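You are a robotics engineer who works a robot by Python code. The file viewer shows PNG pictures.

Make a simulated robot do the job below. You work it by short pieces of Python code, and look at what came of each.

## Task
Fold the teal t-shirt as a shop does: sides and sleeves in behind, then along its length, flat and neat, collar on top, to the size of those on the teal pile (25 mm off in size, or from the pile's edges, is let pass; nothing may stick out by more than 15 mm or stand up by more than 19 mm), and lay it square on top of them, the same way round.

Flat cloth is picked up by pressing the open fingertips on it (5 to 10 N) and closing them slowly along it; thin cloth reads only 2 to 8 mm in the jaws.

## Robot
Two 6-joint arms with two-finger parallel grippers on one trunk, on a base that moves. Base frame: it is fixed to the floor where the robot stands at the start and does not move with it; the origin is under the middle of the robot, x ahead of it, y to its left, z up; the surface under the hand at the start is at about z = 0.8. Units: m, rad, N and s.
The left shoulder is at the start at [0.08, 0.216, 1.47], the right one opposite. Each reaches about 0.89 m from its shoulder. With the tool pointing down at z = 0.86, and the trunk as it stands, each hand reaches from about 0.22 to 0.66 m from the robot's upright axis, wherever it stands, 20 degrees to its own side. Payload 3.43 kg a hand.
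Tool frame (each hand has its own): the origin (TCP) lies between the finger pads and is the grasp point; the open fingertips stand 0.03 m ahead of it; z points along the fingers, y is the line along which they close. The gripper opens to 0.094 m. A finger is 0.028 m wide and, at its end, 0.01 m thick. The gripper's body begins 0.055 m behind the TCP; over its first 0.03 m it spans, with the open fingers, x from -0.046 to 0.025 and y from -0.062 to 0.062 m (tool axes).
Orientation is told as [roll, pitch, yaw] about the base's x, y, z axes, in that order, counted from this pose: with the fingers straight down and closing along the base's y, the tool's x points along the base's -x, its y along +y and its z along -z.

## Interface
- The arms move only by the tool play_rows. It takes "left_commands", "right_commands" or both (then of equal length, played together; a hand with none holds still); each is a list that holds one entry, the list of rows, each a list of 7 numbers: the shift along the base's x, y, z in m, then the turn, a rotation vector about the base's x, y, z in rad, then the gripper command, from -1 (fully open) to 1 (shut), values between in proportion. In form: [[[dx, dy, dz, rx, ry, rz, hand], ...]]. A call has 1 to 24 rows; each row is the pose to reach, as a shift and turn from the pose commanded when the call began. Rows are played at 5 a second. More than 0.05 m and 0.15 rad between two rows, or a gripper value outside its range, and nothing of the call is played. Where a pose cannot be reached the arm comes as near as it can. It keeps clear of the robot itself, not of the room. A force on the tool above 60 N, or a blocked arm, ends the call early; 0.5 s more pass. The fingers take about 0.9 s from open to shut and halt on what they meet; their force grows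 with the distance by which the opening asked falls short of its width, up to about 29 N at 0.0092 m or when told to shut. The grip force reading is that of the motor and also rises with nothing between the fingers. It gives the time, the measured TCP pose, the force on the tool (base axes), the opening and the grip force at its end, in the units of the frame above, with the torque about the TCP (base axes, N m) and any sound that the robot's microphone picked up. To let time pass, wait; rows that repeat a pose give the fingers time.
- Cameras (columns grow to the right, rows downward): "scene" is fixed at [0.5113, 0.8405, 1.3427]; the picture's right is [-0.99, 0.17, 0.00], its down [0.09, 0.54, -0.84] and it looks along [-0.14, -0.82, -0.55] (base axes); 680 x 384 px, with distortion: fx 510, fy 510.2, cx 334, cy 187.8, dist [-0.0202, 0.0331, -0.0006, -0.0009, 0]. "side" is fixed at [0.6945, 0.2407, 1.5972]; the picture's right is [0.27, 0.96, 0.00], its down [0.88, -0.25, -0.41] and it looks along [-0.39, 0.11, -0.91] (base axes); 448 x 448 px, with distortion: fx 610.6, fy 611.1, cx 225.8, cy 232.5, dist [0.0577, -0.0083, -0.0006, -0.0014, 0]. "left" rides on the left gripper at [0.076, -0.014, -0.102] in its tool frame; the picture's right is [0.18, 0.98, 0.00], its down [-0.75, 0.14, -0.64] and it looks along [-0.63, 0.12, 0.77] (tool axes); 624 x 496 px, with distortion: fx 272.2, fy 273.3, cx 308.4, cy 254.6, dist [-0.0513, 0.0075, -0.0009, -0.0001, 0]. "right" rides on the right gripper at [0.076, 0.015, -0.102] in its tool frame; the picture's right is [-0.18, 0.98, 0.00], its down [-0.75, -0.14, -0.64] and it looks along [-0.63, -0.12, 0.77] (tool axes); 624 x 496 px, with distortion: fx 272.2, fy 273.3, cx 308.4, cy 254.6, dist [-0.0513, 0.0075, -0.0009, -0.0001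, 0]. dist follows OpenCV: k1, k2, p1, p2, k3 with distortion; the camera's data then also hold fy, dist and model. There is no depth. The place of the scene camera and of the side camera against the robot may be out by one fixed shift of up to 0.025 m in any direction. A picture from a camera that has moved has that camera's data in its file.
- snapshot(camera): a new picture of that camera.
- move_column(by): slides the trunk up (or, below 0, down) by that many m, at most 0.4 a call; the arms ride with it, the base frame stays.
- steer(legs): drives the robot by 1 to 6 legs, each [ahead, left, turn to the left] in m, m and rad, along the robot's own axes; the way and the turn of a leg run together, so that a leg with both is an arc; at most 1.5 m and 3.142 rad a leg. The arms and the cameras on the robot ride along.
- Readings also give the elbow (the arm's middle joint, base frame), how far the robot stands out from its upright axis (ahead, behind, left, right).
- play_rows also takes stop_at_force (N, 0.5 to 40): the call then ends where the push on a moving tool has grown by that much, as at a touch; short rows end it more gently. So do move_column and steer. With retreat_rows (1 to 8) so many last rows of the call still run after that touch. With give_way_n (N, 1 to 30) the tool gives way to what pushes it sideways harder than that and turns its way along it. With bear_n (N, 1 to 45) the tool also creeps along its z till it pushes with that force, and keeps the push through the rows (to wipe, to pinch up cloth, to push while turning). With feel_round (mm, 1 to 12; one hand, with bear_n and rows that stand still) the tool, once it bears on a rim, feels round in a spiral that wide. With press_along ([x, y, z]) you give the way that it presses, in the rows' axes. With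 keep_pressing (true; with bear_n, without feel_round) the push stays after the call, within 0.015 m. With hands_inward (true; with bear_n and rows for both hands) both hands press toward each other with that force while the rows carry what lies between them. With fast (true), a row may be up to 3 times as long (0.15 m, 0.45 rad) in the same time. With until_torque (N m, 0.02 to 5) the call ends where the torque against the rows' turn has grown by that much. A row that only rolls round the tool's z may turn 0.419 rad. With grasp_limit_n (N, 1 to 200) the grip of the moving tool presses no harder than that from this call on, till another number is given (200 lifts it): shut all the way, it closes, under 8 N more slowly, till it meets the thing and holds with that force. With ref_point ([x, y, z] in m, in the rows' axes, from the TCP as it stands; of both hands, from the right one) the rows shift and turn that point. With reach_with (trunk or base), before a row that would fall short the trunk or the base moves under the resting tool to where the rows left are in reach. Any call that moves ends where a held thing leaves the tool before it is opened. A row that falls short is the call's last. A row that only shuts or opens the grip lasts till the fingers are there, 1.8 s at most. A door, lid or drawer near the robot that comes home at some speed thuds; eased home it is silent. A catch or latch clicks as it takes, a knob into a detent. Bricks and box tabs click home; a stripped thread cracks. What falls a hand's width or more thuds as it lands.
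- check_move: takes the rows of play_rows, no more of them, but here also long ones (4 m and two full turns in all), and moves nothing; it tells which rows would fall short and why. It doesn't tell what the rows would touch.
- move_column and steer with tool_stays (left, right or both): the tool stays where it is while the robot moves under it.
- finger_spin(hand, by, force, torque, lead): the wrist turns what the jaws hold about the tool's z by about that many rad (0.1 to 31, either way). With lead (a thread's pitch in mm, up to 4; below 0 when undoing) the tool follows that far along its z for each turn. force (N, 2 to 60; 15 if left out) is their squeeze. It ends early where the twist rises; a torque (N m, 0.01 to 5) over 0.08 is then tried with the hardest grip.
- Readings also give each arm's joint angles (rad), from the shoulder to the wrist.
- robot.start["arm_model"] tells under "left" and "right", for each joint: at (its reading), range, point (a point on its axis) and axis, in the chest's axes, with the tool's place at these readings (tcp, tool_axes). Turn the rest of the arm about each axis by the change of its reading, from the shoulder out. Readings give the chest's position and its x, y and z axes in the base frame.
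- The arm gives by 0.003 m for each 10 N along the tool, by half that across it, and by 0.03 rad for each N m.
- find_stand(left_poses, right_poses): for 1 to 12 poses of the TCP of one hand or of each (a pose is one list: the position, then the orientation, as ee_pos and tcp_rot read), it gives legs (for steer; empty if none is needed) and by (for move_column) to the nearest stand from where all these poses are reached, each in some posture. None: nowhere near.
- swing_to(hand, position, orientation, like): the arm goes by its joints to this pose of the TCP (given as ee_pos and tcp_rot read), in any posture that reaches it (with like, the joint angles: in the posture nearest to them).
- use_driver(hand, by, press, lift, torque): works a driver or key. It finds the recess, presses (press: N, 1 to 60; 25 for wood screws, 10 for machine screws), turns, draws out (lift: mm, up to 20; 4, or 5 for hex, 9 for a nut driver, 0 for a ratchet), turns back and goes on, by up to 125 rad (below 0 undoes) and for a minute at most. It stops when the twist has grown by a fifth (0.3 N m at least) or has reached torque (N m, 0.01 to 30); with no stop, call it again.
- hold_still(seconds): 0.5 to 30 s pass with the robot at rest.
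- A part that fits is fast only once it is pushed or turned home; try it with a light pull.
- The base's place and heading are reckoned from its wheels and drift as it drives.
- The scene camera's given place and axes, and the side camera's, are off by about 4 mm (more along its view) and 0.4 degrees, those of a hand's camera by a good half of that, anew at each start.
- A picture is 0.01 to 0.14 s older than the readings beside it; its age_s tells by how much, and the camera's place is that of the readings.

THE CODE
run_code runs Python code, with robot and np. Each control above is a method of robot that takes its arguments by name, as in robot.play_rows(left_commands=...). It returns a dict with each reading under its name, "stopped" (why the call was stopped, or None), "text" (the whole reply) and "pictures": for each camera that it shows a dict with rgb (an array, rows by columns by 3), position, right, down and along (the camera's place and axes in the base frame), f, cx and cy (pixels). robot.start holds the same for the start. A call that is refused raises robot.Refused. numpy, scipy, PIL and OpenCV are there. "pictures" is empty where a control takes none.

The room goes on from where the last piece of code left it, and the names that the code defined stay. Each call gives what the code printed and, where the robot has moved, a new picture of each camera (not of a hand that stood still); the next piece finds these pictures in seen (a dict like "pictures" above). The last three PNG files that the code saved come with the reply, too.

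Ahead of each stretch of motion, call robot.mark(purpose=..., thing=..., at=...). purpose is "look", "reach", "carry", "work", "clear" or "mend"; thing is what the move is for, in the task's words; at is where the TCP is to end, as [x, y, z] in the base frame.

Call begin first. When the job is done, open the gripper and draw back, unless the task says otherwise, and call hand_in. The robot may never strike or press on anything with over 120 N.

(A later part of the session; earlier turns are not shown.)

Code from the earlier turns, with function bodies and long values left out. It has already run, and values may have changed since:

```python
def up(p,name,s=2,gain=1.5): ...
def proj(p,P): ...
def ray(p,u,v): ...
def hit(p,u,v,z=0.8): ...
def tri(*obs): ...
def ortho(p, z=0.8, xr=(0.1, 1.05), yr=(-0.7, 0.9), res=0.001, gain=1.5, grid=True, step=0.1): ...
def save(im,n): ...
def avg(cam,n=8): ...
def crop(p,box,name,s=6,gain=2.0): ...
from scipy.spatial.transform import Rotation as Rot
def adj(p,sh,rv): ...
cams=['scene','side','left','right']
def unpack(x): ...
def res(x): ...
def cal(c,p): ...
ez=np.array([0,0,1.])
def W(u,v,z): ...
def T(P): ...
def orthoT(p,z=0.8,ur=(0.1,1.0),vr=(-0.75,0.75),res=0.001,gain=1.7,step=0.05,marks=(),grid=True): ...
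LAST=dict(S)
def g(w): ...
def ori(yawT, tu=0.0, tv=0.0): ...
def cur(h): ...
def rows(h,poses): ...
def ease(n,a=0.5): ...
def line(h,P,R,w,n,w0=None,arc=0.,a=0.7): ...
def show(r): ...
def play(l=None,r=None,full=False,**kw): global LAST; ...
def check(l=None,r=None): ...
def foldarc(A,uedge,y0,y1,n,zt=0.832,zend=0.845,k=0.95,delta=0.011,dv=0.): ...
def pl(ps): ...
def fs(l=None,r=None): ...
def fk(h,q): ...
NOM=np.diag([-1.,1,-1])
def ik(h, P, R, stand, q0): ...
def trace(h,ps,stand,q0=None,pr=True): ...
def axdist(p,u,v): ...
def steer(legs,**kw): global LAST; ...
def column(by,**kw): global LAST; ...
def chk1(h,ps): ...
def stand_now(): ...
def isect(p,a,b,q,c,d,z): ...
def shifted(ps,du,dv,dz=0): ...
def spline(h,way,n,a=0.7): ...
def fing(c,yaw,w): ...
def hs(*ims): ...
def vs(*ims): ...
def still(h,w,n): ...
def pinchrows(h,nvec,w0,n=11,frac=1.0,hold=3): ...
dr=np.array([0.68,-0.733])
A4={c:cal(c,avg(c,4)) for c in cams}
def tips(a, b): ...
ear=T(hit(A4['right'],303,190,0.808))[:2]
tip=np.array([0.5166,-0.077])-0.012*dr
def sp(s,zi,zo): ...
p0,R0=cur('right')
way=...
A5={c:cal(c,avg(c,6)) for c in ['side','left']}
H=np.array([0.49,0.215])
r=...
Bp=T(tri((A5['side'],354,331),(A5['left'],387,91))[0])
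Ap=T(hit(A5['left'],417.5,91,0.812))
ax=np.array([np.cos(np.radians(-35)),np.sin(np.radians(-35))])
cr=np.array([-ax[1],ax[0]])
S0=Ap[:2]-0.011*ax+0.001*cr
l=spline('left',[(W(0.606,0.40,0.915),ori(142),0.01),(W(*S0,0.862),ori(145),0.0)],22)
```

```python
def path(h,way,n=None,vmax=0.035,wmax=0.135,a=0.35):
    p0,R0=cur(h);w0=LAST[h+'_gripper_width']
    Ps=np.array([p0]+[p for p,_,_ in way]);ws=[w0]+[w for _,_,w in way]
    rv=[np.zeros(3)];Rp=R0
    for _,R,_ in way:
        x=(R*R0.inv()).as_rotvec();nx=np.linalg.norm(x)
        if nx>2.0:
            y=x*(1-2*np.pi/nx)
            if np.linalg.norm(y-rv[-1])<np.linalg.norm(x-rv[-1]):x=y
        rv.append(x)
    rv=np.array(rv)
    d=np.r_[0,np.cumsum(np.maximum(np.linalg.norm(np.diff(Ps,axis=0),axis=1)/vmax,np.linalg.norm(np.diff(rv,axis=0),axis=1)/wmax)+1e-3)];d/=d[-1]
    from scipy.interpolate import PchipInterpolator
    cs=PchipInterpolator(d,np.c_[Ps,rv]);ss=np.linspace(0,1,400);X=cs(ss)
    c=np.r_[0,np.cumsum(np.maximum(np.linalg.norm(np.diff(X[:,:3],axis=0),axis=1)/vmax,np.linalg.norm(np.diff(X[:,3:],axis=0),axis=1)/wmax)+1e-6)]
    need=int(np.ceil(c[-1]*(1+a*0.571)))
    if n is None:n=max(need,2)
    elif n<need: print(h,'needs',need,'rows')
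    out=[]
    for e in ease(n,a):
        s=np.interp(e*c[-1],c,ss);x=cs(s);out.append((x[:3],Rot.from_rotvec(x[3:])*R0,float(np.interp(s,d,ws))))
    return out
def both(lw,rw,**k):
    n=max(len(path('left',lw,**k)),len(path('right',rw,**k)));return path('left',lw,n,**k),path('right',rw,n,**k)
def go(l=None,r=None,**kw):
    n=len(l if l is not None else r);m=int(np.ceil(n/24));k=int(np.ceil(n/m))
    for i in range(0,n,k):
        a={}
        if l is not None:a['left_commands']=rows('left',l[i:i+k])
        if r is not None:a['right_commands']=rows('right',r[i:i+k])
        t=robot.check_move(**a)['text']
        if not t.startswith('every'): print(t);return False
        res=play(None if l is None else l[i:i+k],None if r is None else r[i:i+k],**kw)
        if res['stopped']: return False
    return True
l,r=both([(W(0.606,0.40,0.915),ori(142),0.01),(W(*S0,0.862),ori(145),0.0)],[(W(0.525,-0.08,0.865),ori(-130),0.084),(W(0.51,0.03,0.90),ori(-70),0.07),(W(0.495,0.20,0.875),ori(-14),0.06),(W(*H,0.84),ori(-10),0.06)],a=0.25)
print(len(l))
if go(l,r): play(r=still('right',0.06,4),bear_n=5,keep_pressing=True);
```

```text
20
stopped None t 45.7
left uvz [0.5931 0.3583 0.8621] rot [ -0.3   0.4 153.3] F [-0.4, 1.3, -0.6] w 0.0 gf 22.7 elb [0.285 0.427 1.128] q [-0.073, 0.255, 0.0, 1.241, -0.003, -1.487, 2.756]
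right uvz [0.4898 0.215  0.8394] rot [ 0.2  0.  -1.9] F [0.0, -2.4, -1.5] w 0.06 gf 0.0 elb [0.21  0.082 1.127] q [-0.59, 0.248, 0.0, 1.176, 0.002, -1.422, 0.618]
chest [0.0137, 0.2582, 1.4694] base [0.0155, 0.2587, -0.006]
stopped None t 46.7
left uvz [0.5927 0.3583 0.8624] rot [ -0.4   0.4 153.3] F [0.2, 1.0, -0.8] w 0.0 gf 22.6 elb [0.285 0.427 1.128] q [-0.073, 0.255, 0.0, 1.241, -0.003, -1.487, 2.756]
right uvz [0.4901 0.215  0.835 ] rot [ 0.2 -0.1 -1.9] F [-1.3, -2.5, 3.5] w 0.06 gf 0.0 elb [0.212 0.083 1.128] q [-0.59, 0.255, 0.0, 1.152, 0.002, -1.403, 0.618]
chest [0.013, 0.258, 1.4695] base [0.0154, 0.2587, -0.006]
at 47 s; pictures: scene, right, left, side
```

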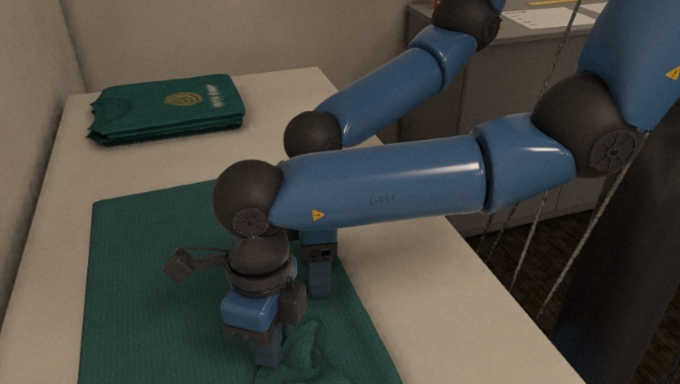

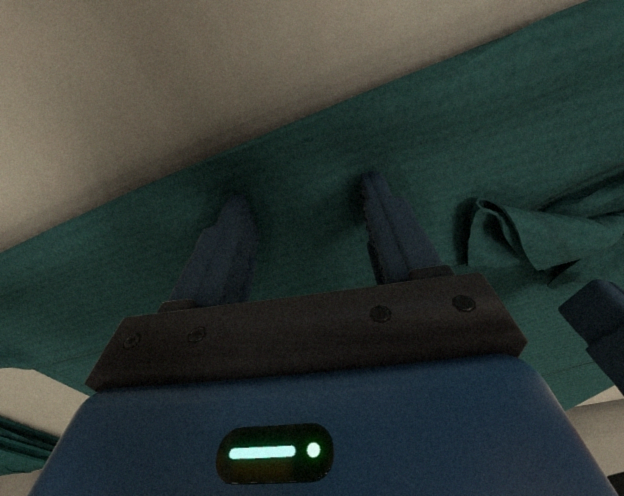

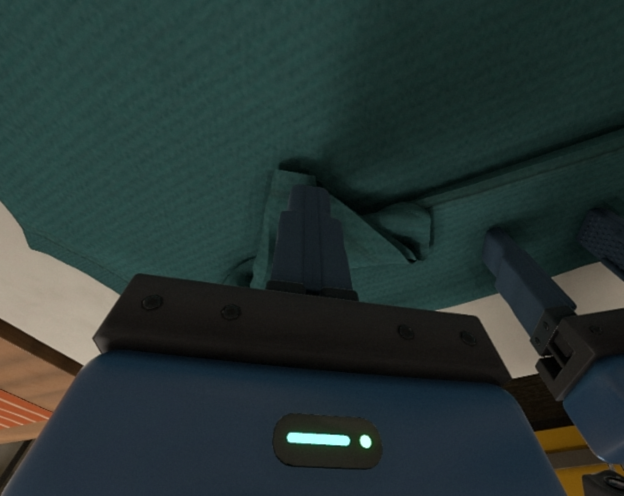

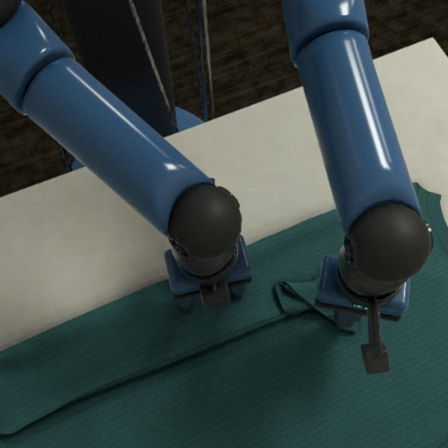

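```python
play(l=line('left',W(*S0,0.8415),ori(145),0.0,4,w0=0))
p0,R0=cur('left');z0=p0[2]
S1=S0+[0.062,0.022]
l=[(p0,R0,0)]*2+[(W(*(S0+(S1-S0)*s),z0),R0,0) for s in ease(9,0.5)]
play(l=l,bear_n=2.5);
A6={c:cal(c,avg(c,4)) for c in cams}
save(orthoT(A6['side'],0.808,(0.4,0.8),(0.1,0.65),0.0005,2.2),'c1.png')
```

```text
stopped None t 47.9
left uvz [0.5933 0.3587 0.841 ] rot [  0.3   0.  153.3] F [-0.9, -0.8, 0.9] w 0.0 gf 22.9 elb [0.293 0.426 1.131] q [-0.068, 0.279, 0.0, 1.136, 0.005, -1.419, 2.749]
right uvz [0.4904 0.2151 0.8347] rot [ 0.2 -0.1 -1.9] F [-1.5, -2.4, 4.6] w 0.06 gf 0.0 elb [0.213 0.083 1.128] q [-0.59, 0.257, 0.0, 1.15, 0.002, -1.403, 0.618]
chest [0.013, 0.2581, 1.4694] base [0.0155, 0.2587, -0.006]
stopped None t 50.6
left uvz [0.6556 0.3802 0.8354] rot [  0.4   0.  153.4] F [-3.7, -2.6, 2.0] w 0.0 gf 22.3 elb [0.369 0.424 1.172] q [0.0, 0.513, 0.0, 0.747, 0.007, -1.265, 2.681]
right uvz [0.4901 0.2151 0.8346] rot [ 0.3 -0.3 -1.9] F [-0.1, -0.5, 4.9] w 0.06 gf 0.0 elb [0.212 0.083 1.128] q [-0.59, 0.255, 0.0, 1.152, 0.002, -1.4, 0.618]
chest [0.0126, 0.2579, 1.4695] base [0.0155, 0.2587, -0.006]
at 51 s; pictures: scene, left, side, c1.png
```

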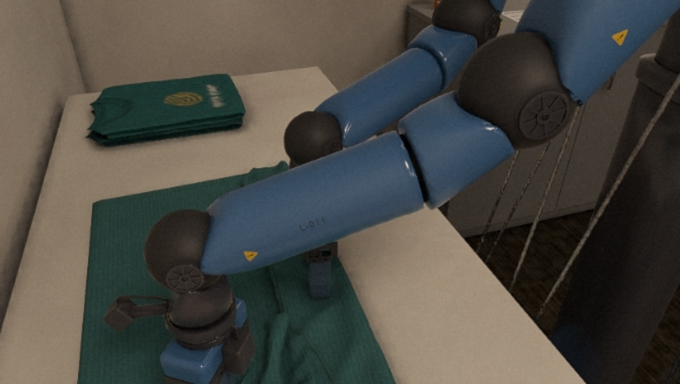

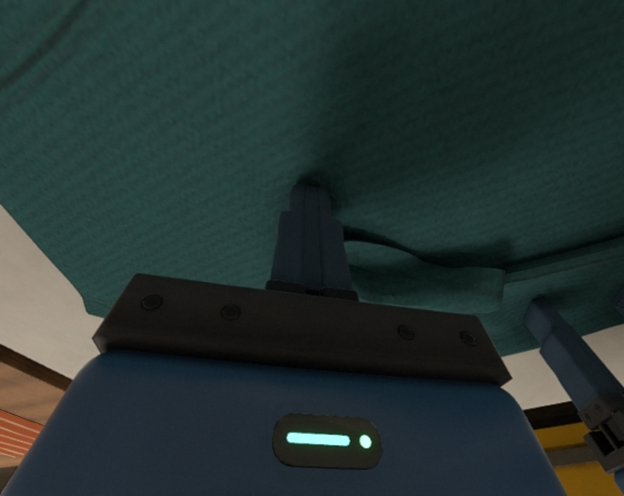

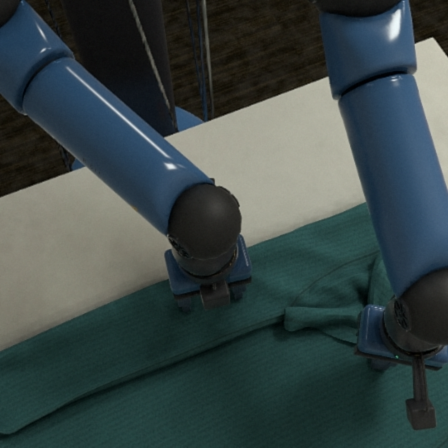

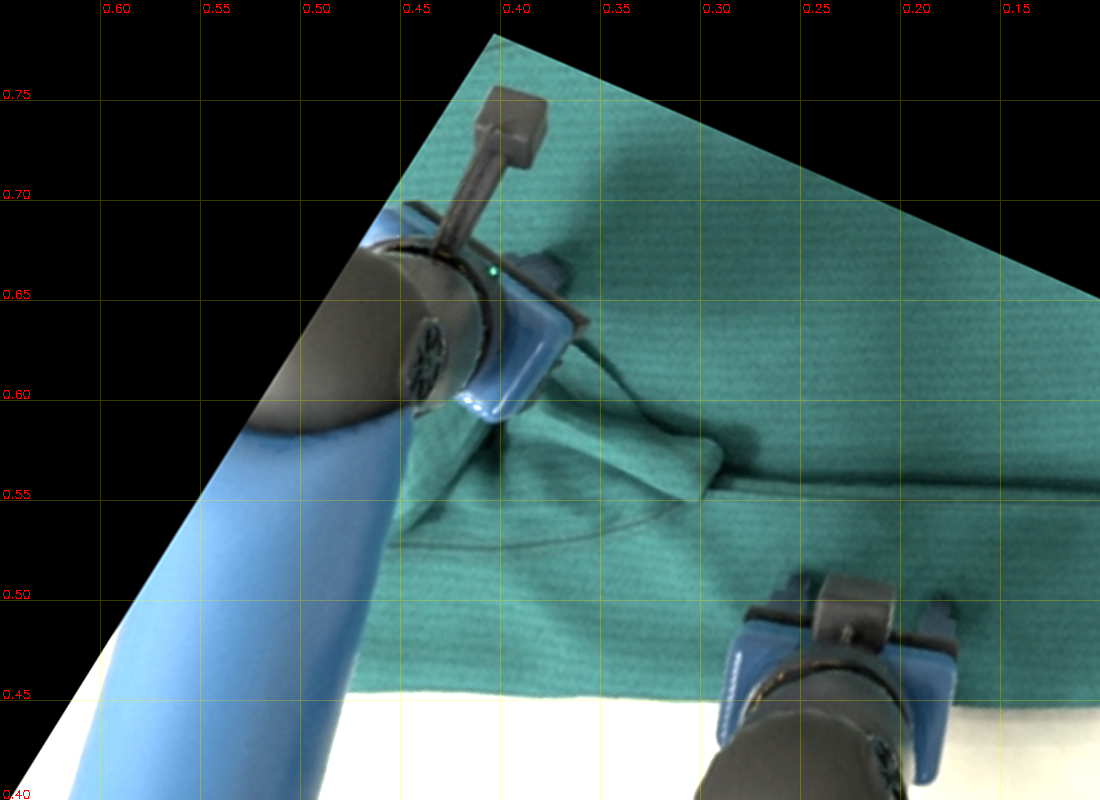

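```python
p0,R0=cur('left');z0=p0[2];S1=T(p0)[:2];S2=np.array([0.688,0.412])
play(l=[(W(*(S1+(S2-S1)*s),z0),R0,0) for s in ease(7,0.5)],bear_n=2.5);
A6={c:cal(c,avg(c,4)) for c in cams}
save(orthoT(A6['side'],0.808,(0.4,0.8),(0.1,0.65),0.0005,2.2),'c1.png')
crop(A6['left'],(150,100,560,330),'c2.png',3,3.0)
crop(A6['right'],(420,130,624,380),'c3.png',4,3.0)
```

```text
stopped None t 52.5
left uvz [0.6877 0.4123 0.8331] rot [4.000e-01 1.000e-01 1.533e+02] F [-0.5, -2.3, 0.6] w 0.0 gf 22.5 elb [0.431 0.434 1.227] q [0.07, 0.738, 0.0, 0.316, 0.007, -1.058, 2.609]
right uvz [0.4901 0.215  0.8346] rot [ 0.3 -0.3 -1.9] F [0.5, -0.3, 4.4] w 0.06 gf 0.1 elb [0.212 0.083 1.128] q [-0.59, 0.255, 0.0, 1.152, 0.002, -1.4, 0.618]
chest [0.0126, 0.2578, 1.4694] base [0.0154, 0.2587, -0.006]
at 53 s; pictures: scene, left, side, c1.png, c2.png, c3.png
```

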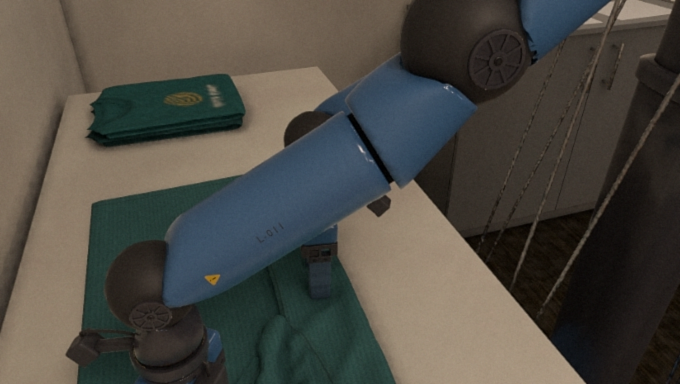

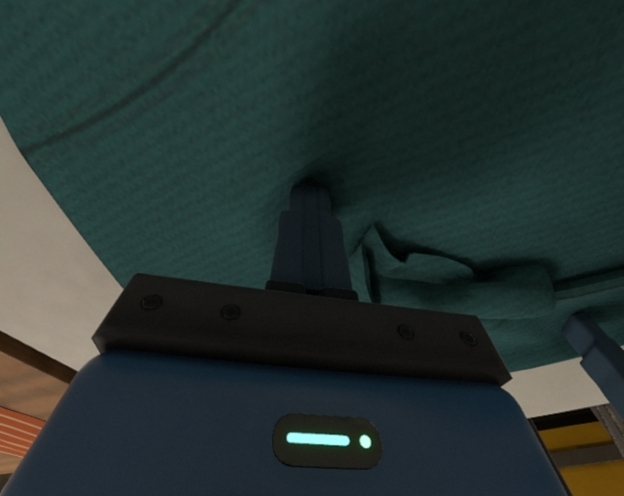

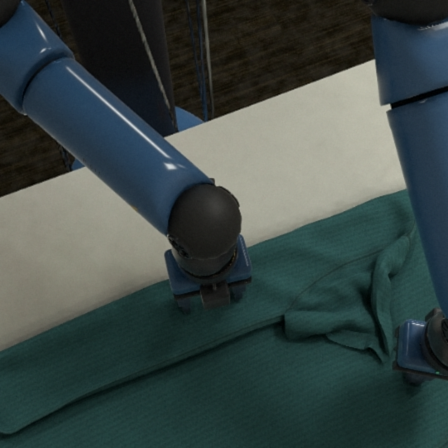

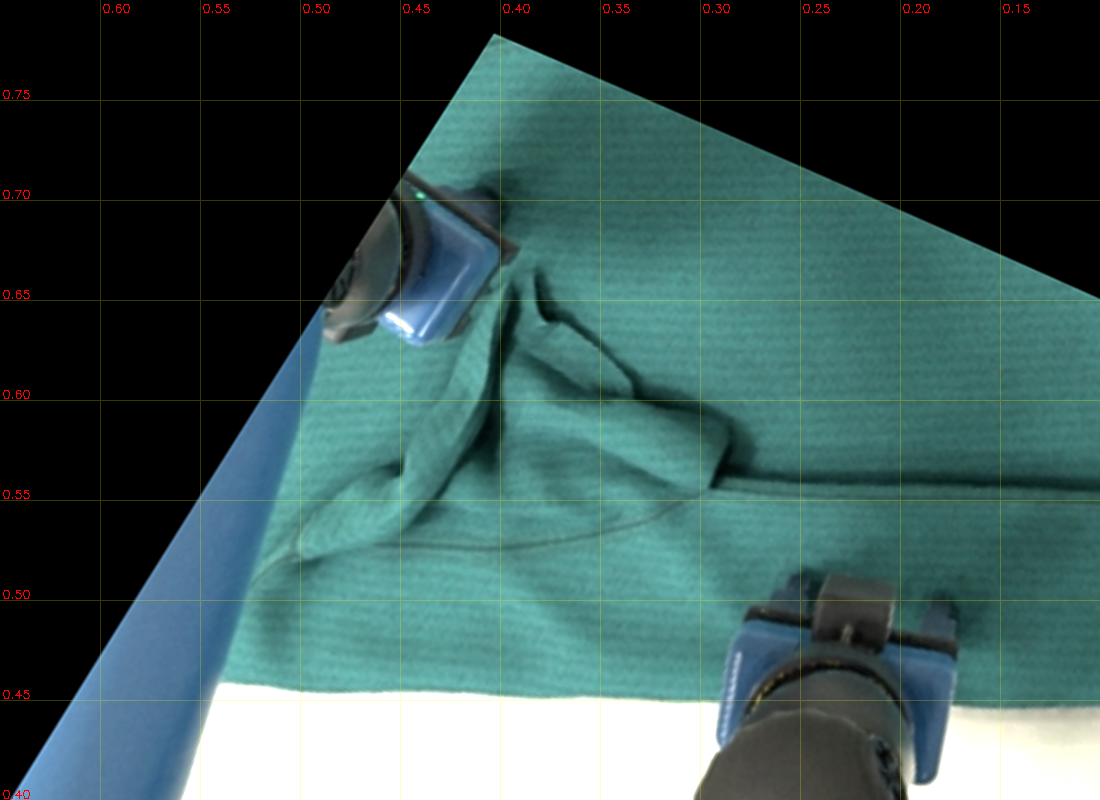

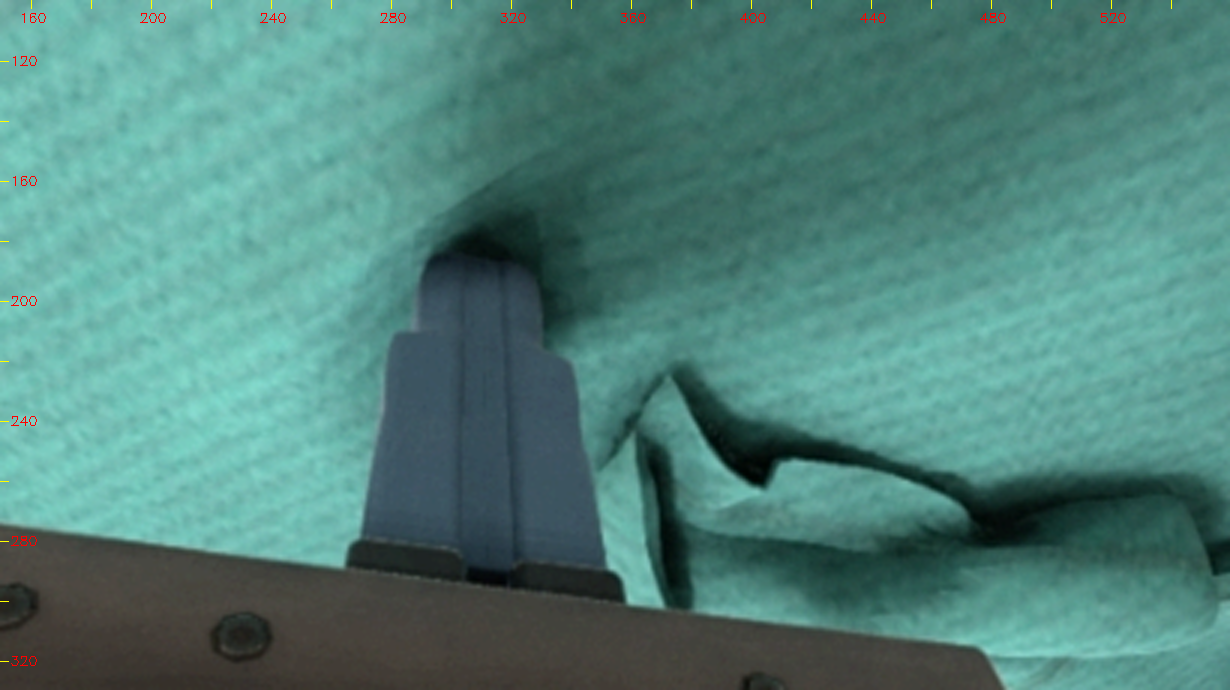

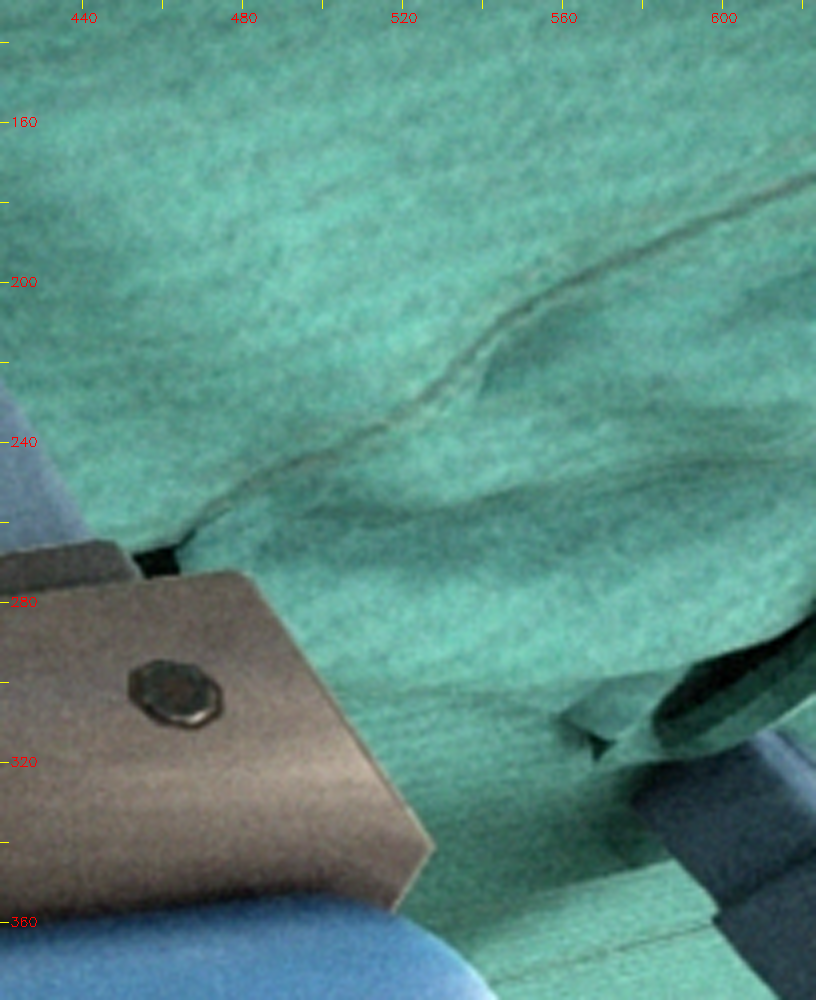

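```python
go(l=path('left',[(W(0.675,0.415,0.865),ori(145),0.0),(W(0.575,0.445,0.905),ori(145),0.02)]))
A6={c:cal(c,avg(c,6)) for c in cams}
save(orthoT(A6['left'],0.810,(0.42,0.75),(0.22,0.62),0.0004,2.6),'c1.png')
crop(A6['left'],(230,30,600,300),'c2.png',3,3.0)
crop(A6['right'],(420,100,624,380),'c3.png',4,3.0)
```

```text
stopped None t 54.6
left uvz [0.5762 0.4453 0.9034] rot [ -0.2  -0.3 152.9] F [-0.4, -0.8, -0.2] w 0.0202 gf 0.1 elb [0.257 0.453 1.119] q [0.122, 0.166, 0.0, 1.489, -0.005, -1.656, 2.553]
right uvz [0.4906 0.215  0.8346] rot [ 0.2 -0.1 -1.9] F [-2.5, -0.5, 5.7] w 0.06 gf 0.1 elb [0.213 0.083 1.129] q [-0.59, 0.255, 0.0, 1.148, 0.003, -1.4, 0.616]
chest [0.0134, 0.2583, 1.4703] base [0.0154, 0.2587, -0.006]
at 55 s; pictures: scene, left, side, c1.png, c2.png, c3.png
```

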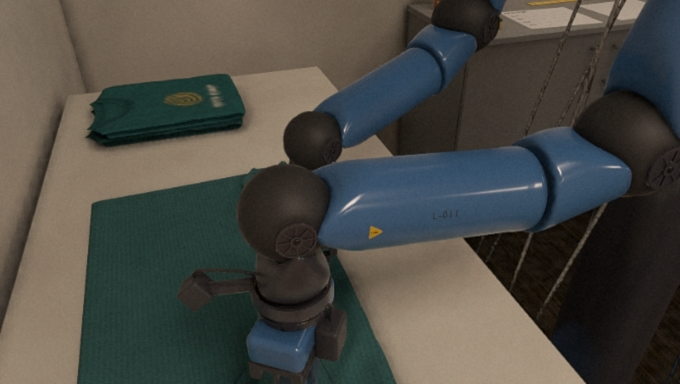

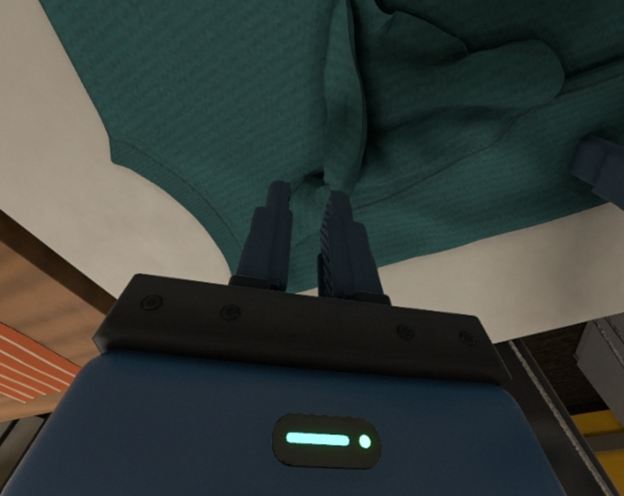

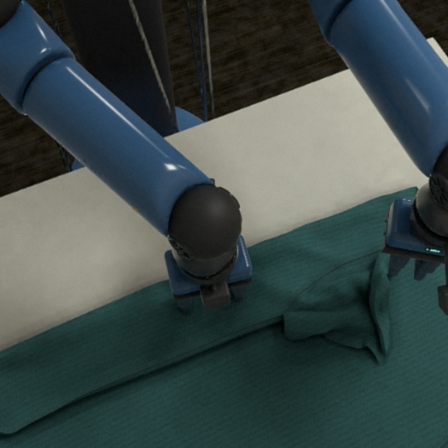

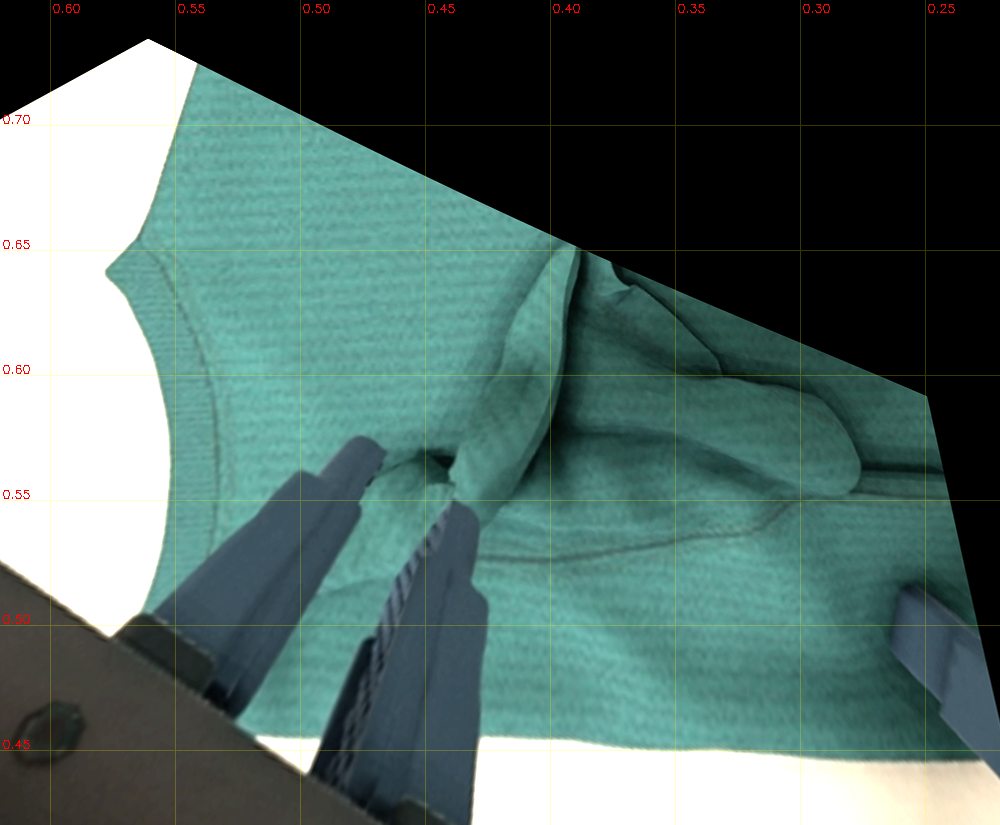

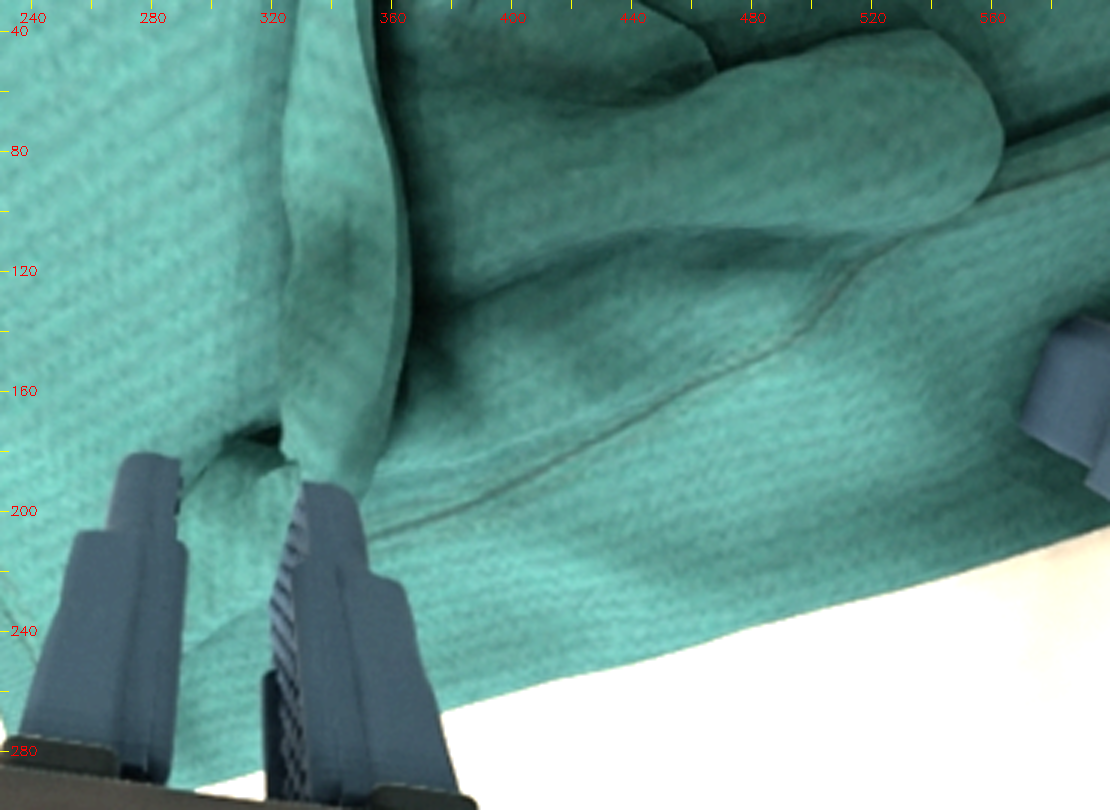

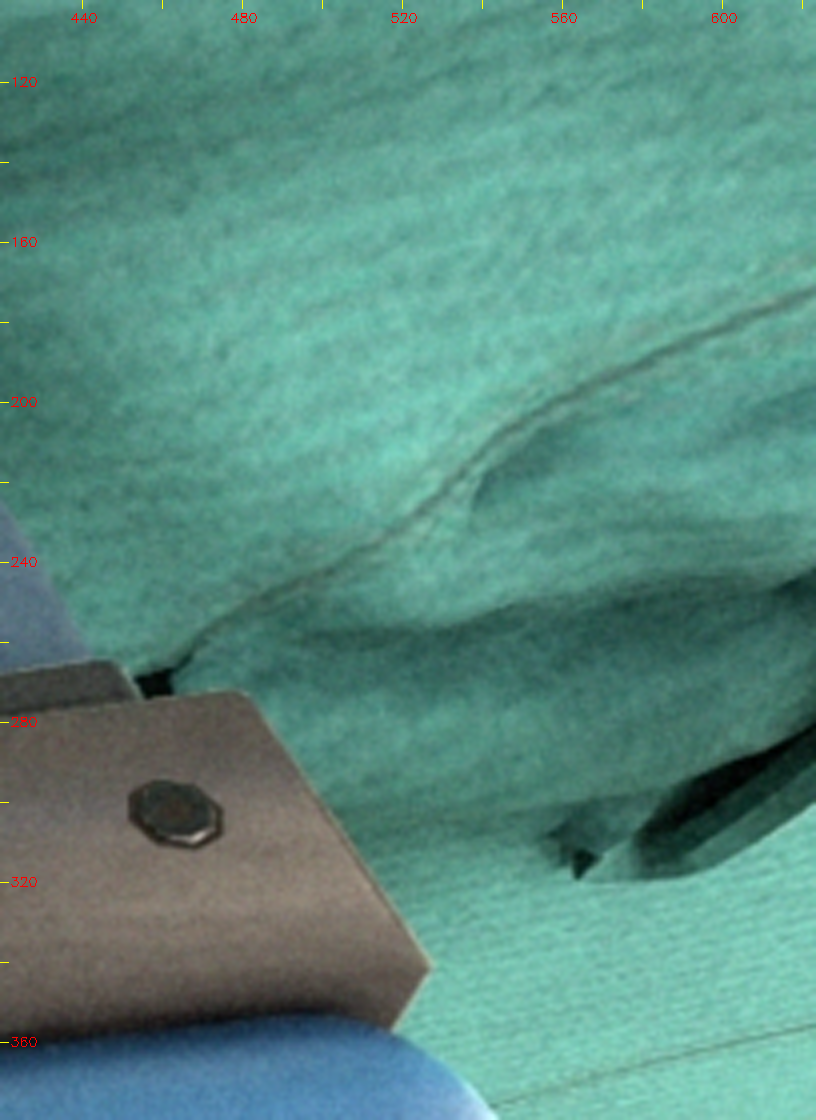

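```python
def spread(h,inner,ang,yaw,zi,zo,smax=0.102,s0=0.018,n=11,zup=0.83):
    # inner finger stays at 'inner'; outer sweeps along table angle ang
    d=np.array([np.cos(np.radians(ang)),np.sin(np.radians(ang))]);inner=np.array(inner)
    yv=np.array([-np.sin(np.radians(yaw)),np.cos(np.radians(yaw))])
    def P(s,dz=0):
        a=(*inner,zi+dz);b=(*(inner+s*d),zo+dz)
        return tips(a,b) if yv@d>0 else tips(b,a)
    app=[P(s0,zup-zi),P(s0,0)]
    return app,[P(s) for s in np.linspace(s0,smax,n+1)[1:]]+[P(smax)]
app,sw=spread('left',(0.572,0.368),63,153,0.8052,0.8062,zup=0.845)
l=path('left',app,vmax=0.02,a=0.6);l=l+[l[-1]]+sw
print(len(l));go(l=l)
A6={c:cal(c,avg(c,4)) for c in cams}
crop(A6['left'],(130,30,600,330),'c2.png',2.5,3.0) if False else None
up(A6['left'],'c2.png',2,2.6)
```

```text
22
stopped None t 59.2
left uvz [0.595  0.4129 0.8365] rot [ -0.3   0.2 161.2] F [-0.5, -2.0, 0.6] w 0.0922 gf 0.2 elb [0.289 0.442 1.129] q [0.051, 0.258, 0.0, 1.15, -0.003, -1.403, 2.77]
right uvz [0.4904 0.2153 0.8346] rot [ 0.2 -0.2 -1.9] F [-0.3, -2.1, 5.7] w 0.06 gf 0.1 elb [0.212 0.084 1.129] q [-0.592, 0.255, 0.0, 1.147, 0.0, -1.398, 0.62]
chest [0.0131, 0.2579, 1.4703] base [0.0154, 0.2587, -0.006]
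at 59 s; pictures: scene, left, side, c2.png
```

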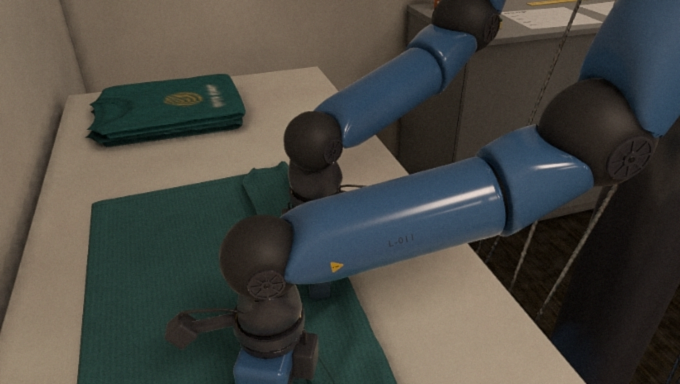

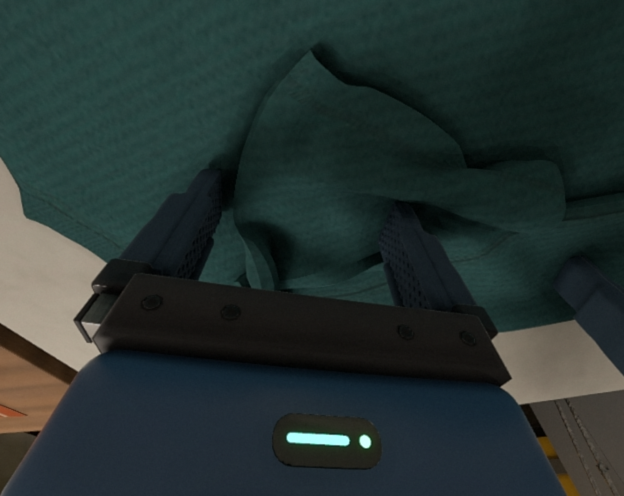

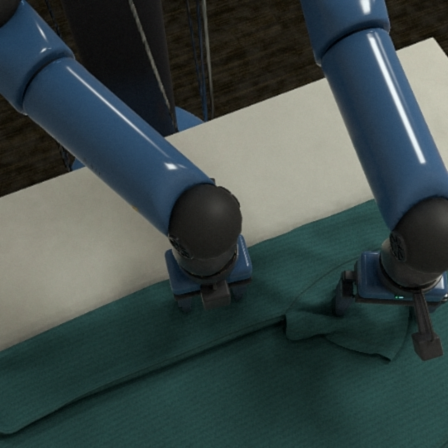

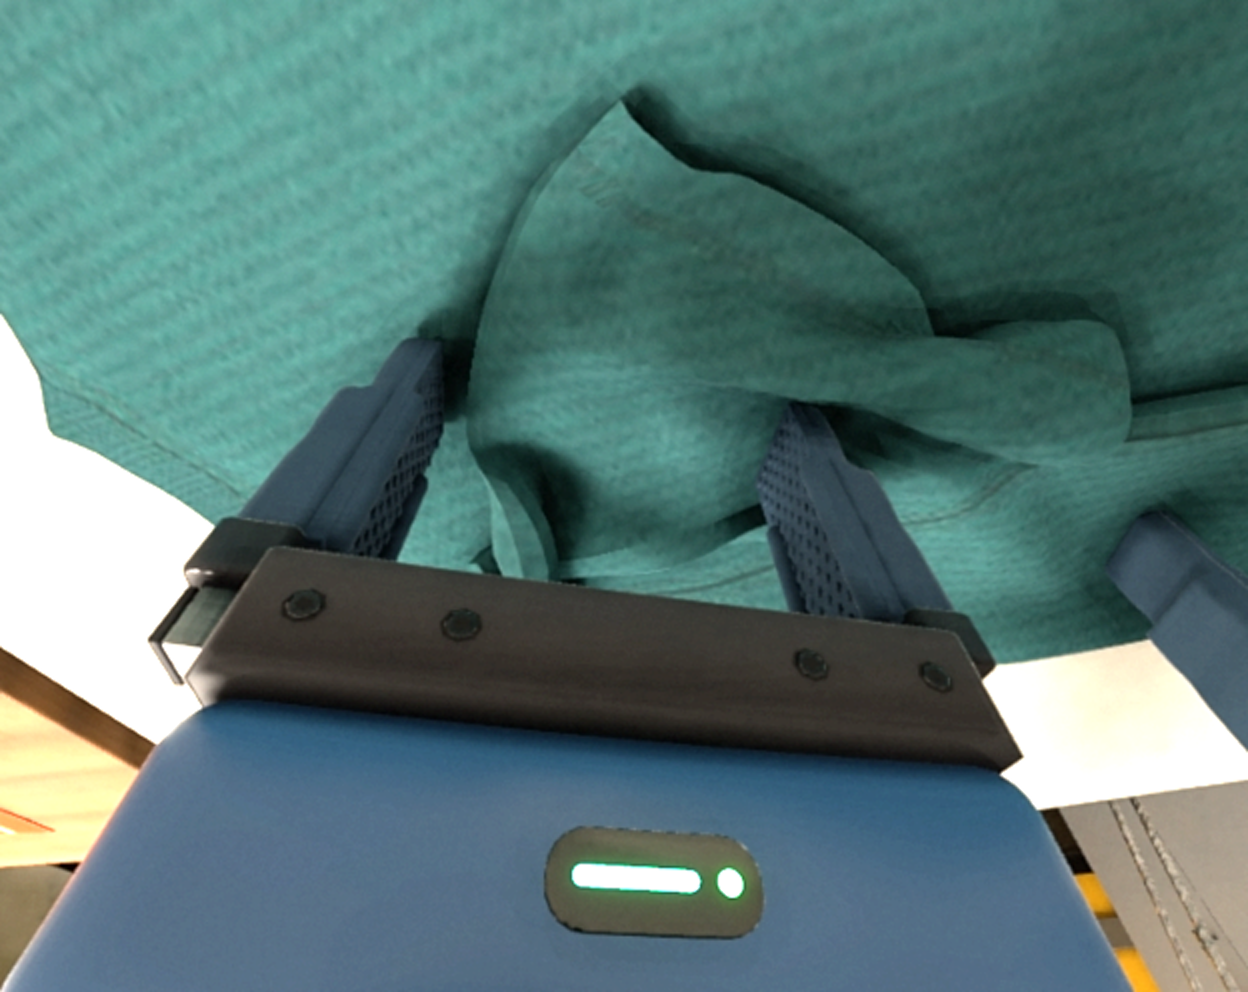

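```python
p0,R0=cur('left')
go(l=path('left',[(p0+ez*0.02,R0,0.092),(W(0.56,0.44,0.915),ori(150),0.06)]))
A6={c:cal(c,avg(c,6)) for c in cams}
save(orthoT(A6['left'],0.810,(0.42,0.75),(0.22,0.62),0.0004,2.6),'c1.png')
save(orthoT(A6['side'],0.810,(0.42,0.75),(0.22,0.62),0.0004,2.2),'c2.png')
crop(A6['right'],(420,100,624,380),'c3.png',4,3.0)
```

```text
stopped None t 60.7
left uvz [0.5594 0.4399 0.9146] rot [ -0.3  -0.2 158.4] F [0.7, -0.9, -1.2] w 0.06 gf 0.0 elb [0.241 0.451 1.115] q [0.106, 0.119, 0.0, 1.583, -0.007, -1.702, 2.663]
right uvz [0.4904 0.2151 0.8345] rot [ 0.2 -0.1 -1.9] F [-1.6, -0.7, 4.9] w 0.06 gf 0.1 elb [0.213 0.084 1.129] q [-0.59, 0.257, 0.0, 1.147, 0.002, -1.398, 0.618]
chest [0.0131, 0.2581, 1.4704] base [0.0155, 0.2588, -0.006]
at 61 s; pictures: scene, left, side, c1.png, c2.png, c3.png
```

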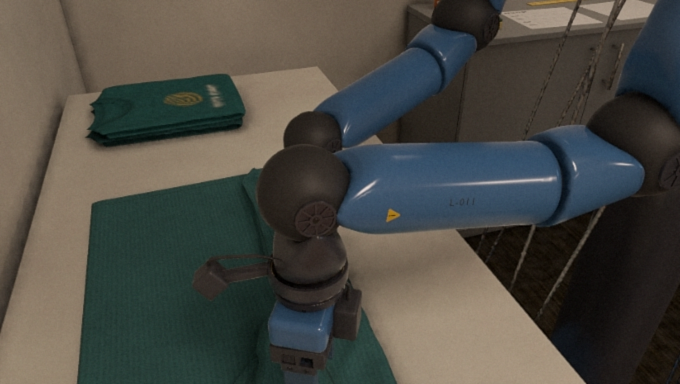

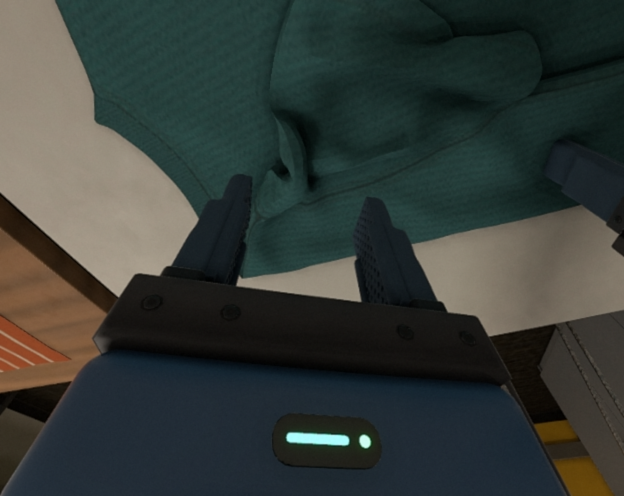

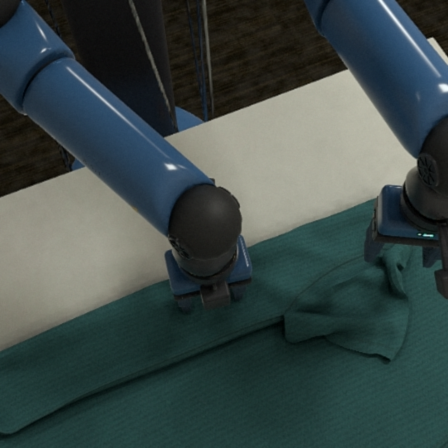

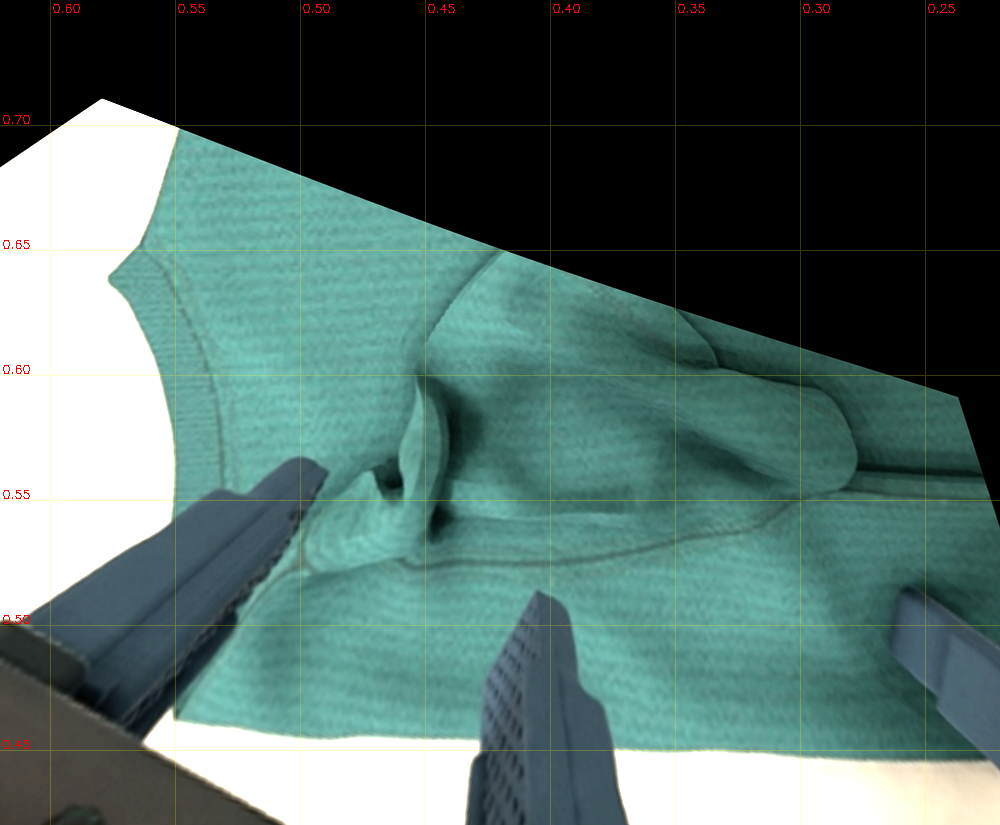

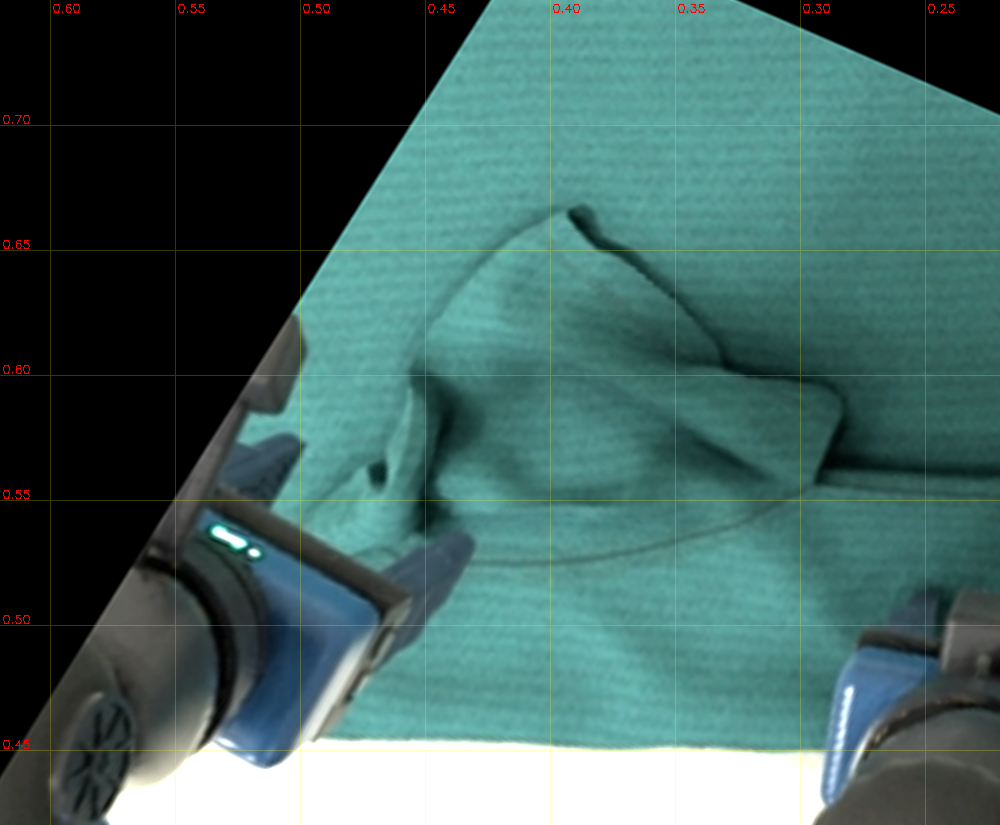

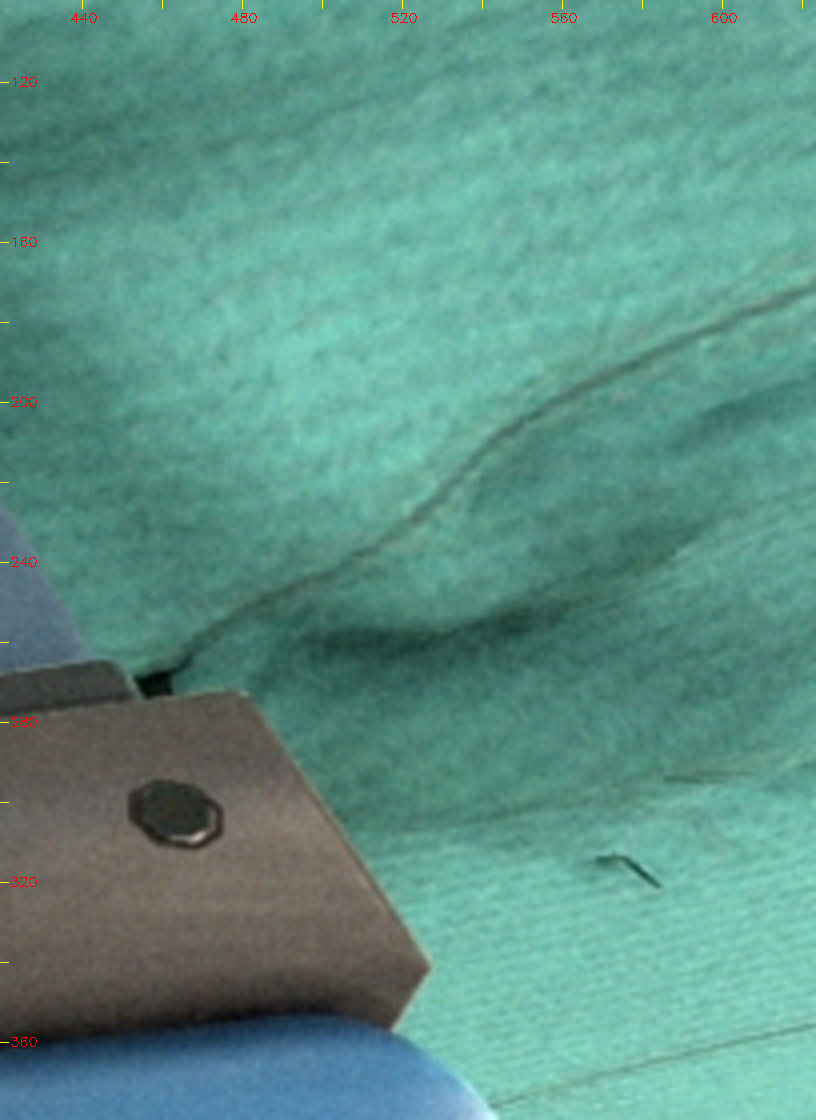

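```python
app,sw=spread('left',(0.508,0.408),8,98,0.8056,0.8056,smax=0.103,s0=0.066,n=7,zup=0.84)
if go(l=path('left',app,vmax=0.025,a=0.5)):
    p0,R0=cur('left');dz=p0[2]-app[1][0][2]
    sw=[(P+ez*dz,R,w) for P,R,w in sw]
    play(l=[(p0,R0,0.056)]*3+sw,bear_n=6);
A6={c:cal(c,avg(c,4)) for c in cams}
up(A6['left'],'c2.png',2,2.6)
save(orthoT(A6['side'],0.810,(0.42,0.75),(0.22,0.62),0.0004,2.2),'c1.png')
```

```text
stopped None t 63.7
left uvz [0.5413 0.4124 0.8358] rot [ 1.00e-01 -2.00e-01  1.06e+02] F [-0.2, -0.5, 0.7] w 0.0562 gf 0.1 elb [0.232 0.447 1.113] q [0.035, 0.096, 0.0, 1.361, -0.003, -1.461, 1.82]
right uvz [0.4902 0.2151 0.8347] rot [ 0.3 -0.2 -1.9] F [-0.6, 0.3, 3.7] w 0.06 gf 0.0 elb [0.212 0.083 1.129] q [-0.59, 0.255, 0.0, 1.15, 0.002, -1.398, 0.618]
chest [0.0131, 0.2582, 1.4703] base [0.0155, 0.2587, -0.006]
stopped None t 66.2
left uvz [0.5571 0.415  0.8353] rot [1.000e-01 1.000e-01 1.059e+02] F [-2.4, -1.5, 0.8] w 0.0929 gf 0.1 elb [0.25  0.446 1.117] q [0.049, 0.145, 0.0, 1.299, 0.002, -1.445, 1.805]
right uvz [0.4903 0.2153 0.8345] rot [ 0.2 -0.3 -1.9] F [0.7, -0.1, 5.1] w 0.06 gf 0.0 elb [0.213 0.084 1.129] q [-0.592, 0.257, 0.0, 1.145, 0.0, -1.396, 0.62]
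chest [0.0125, 0.2577, 1.4703] base [0.0154, 0.2587, -0.006]
at 66 s; pictures: scene, left, side, c2.png, c1.png
```

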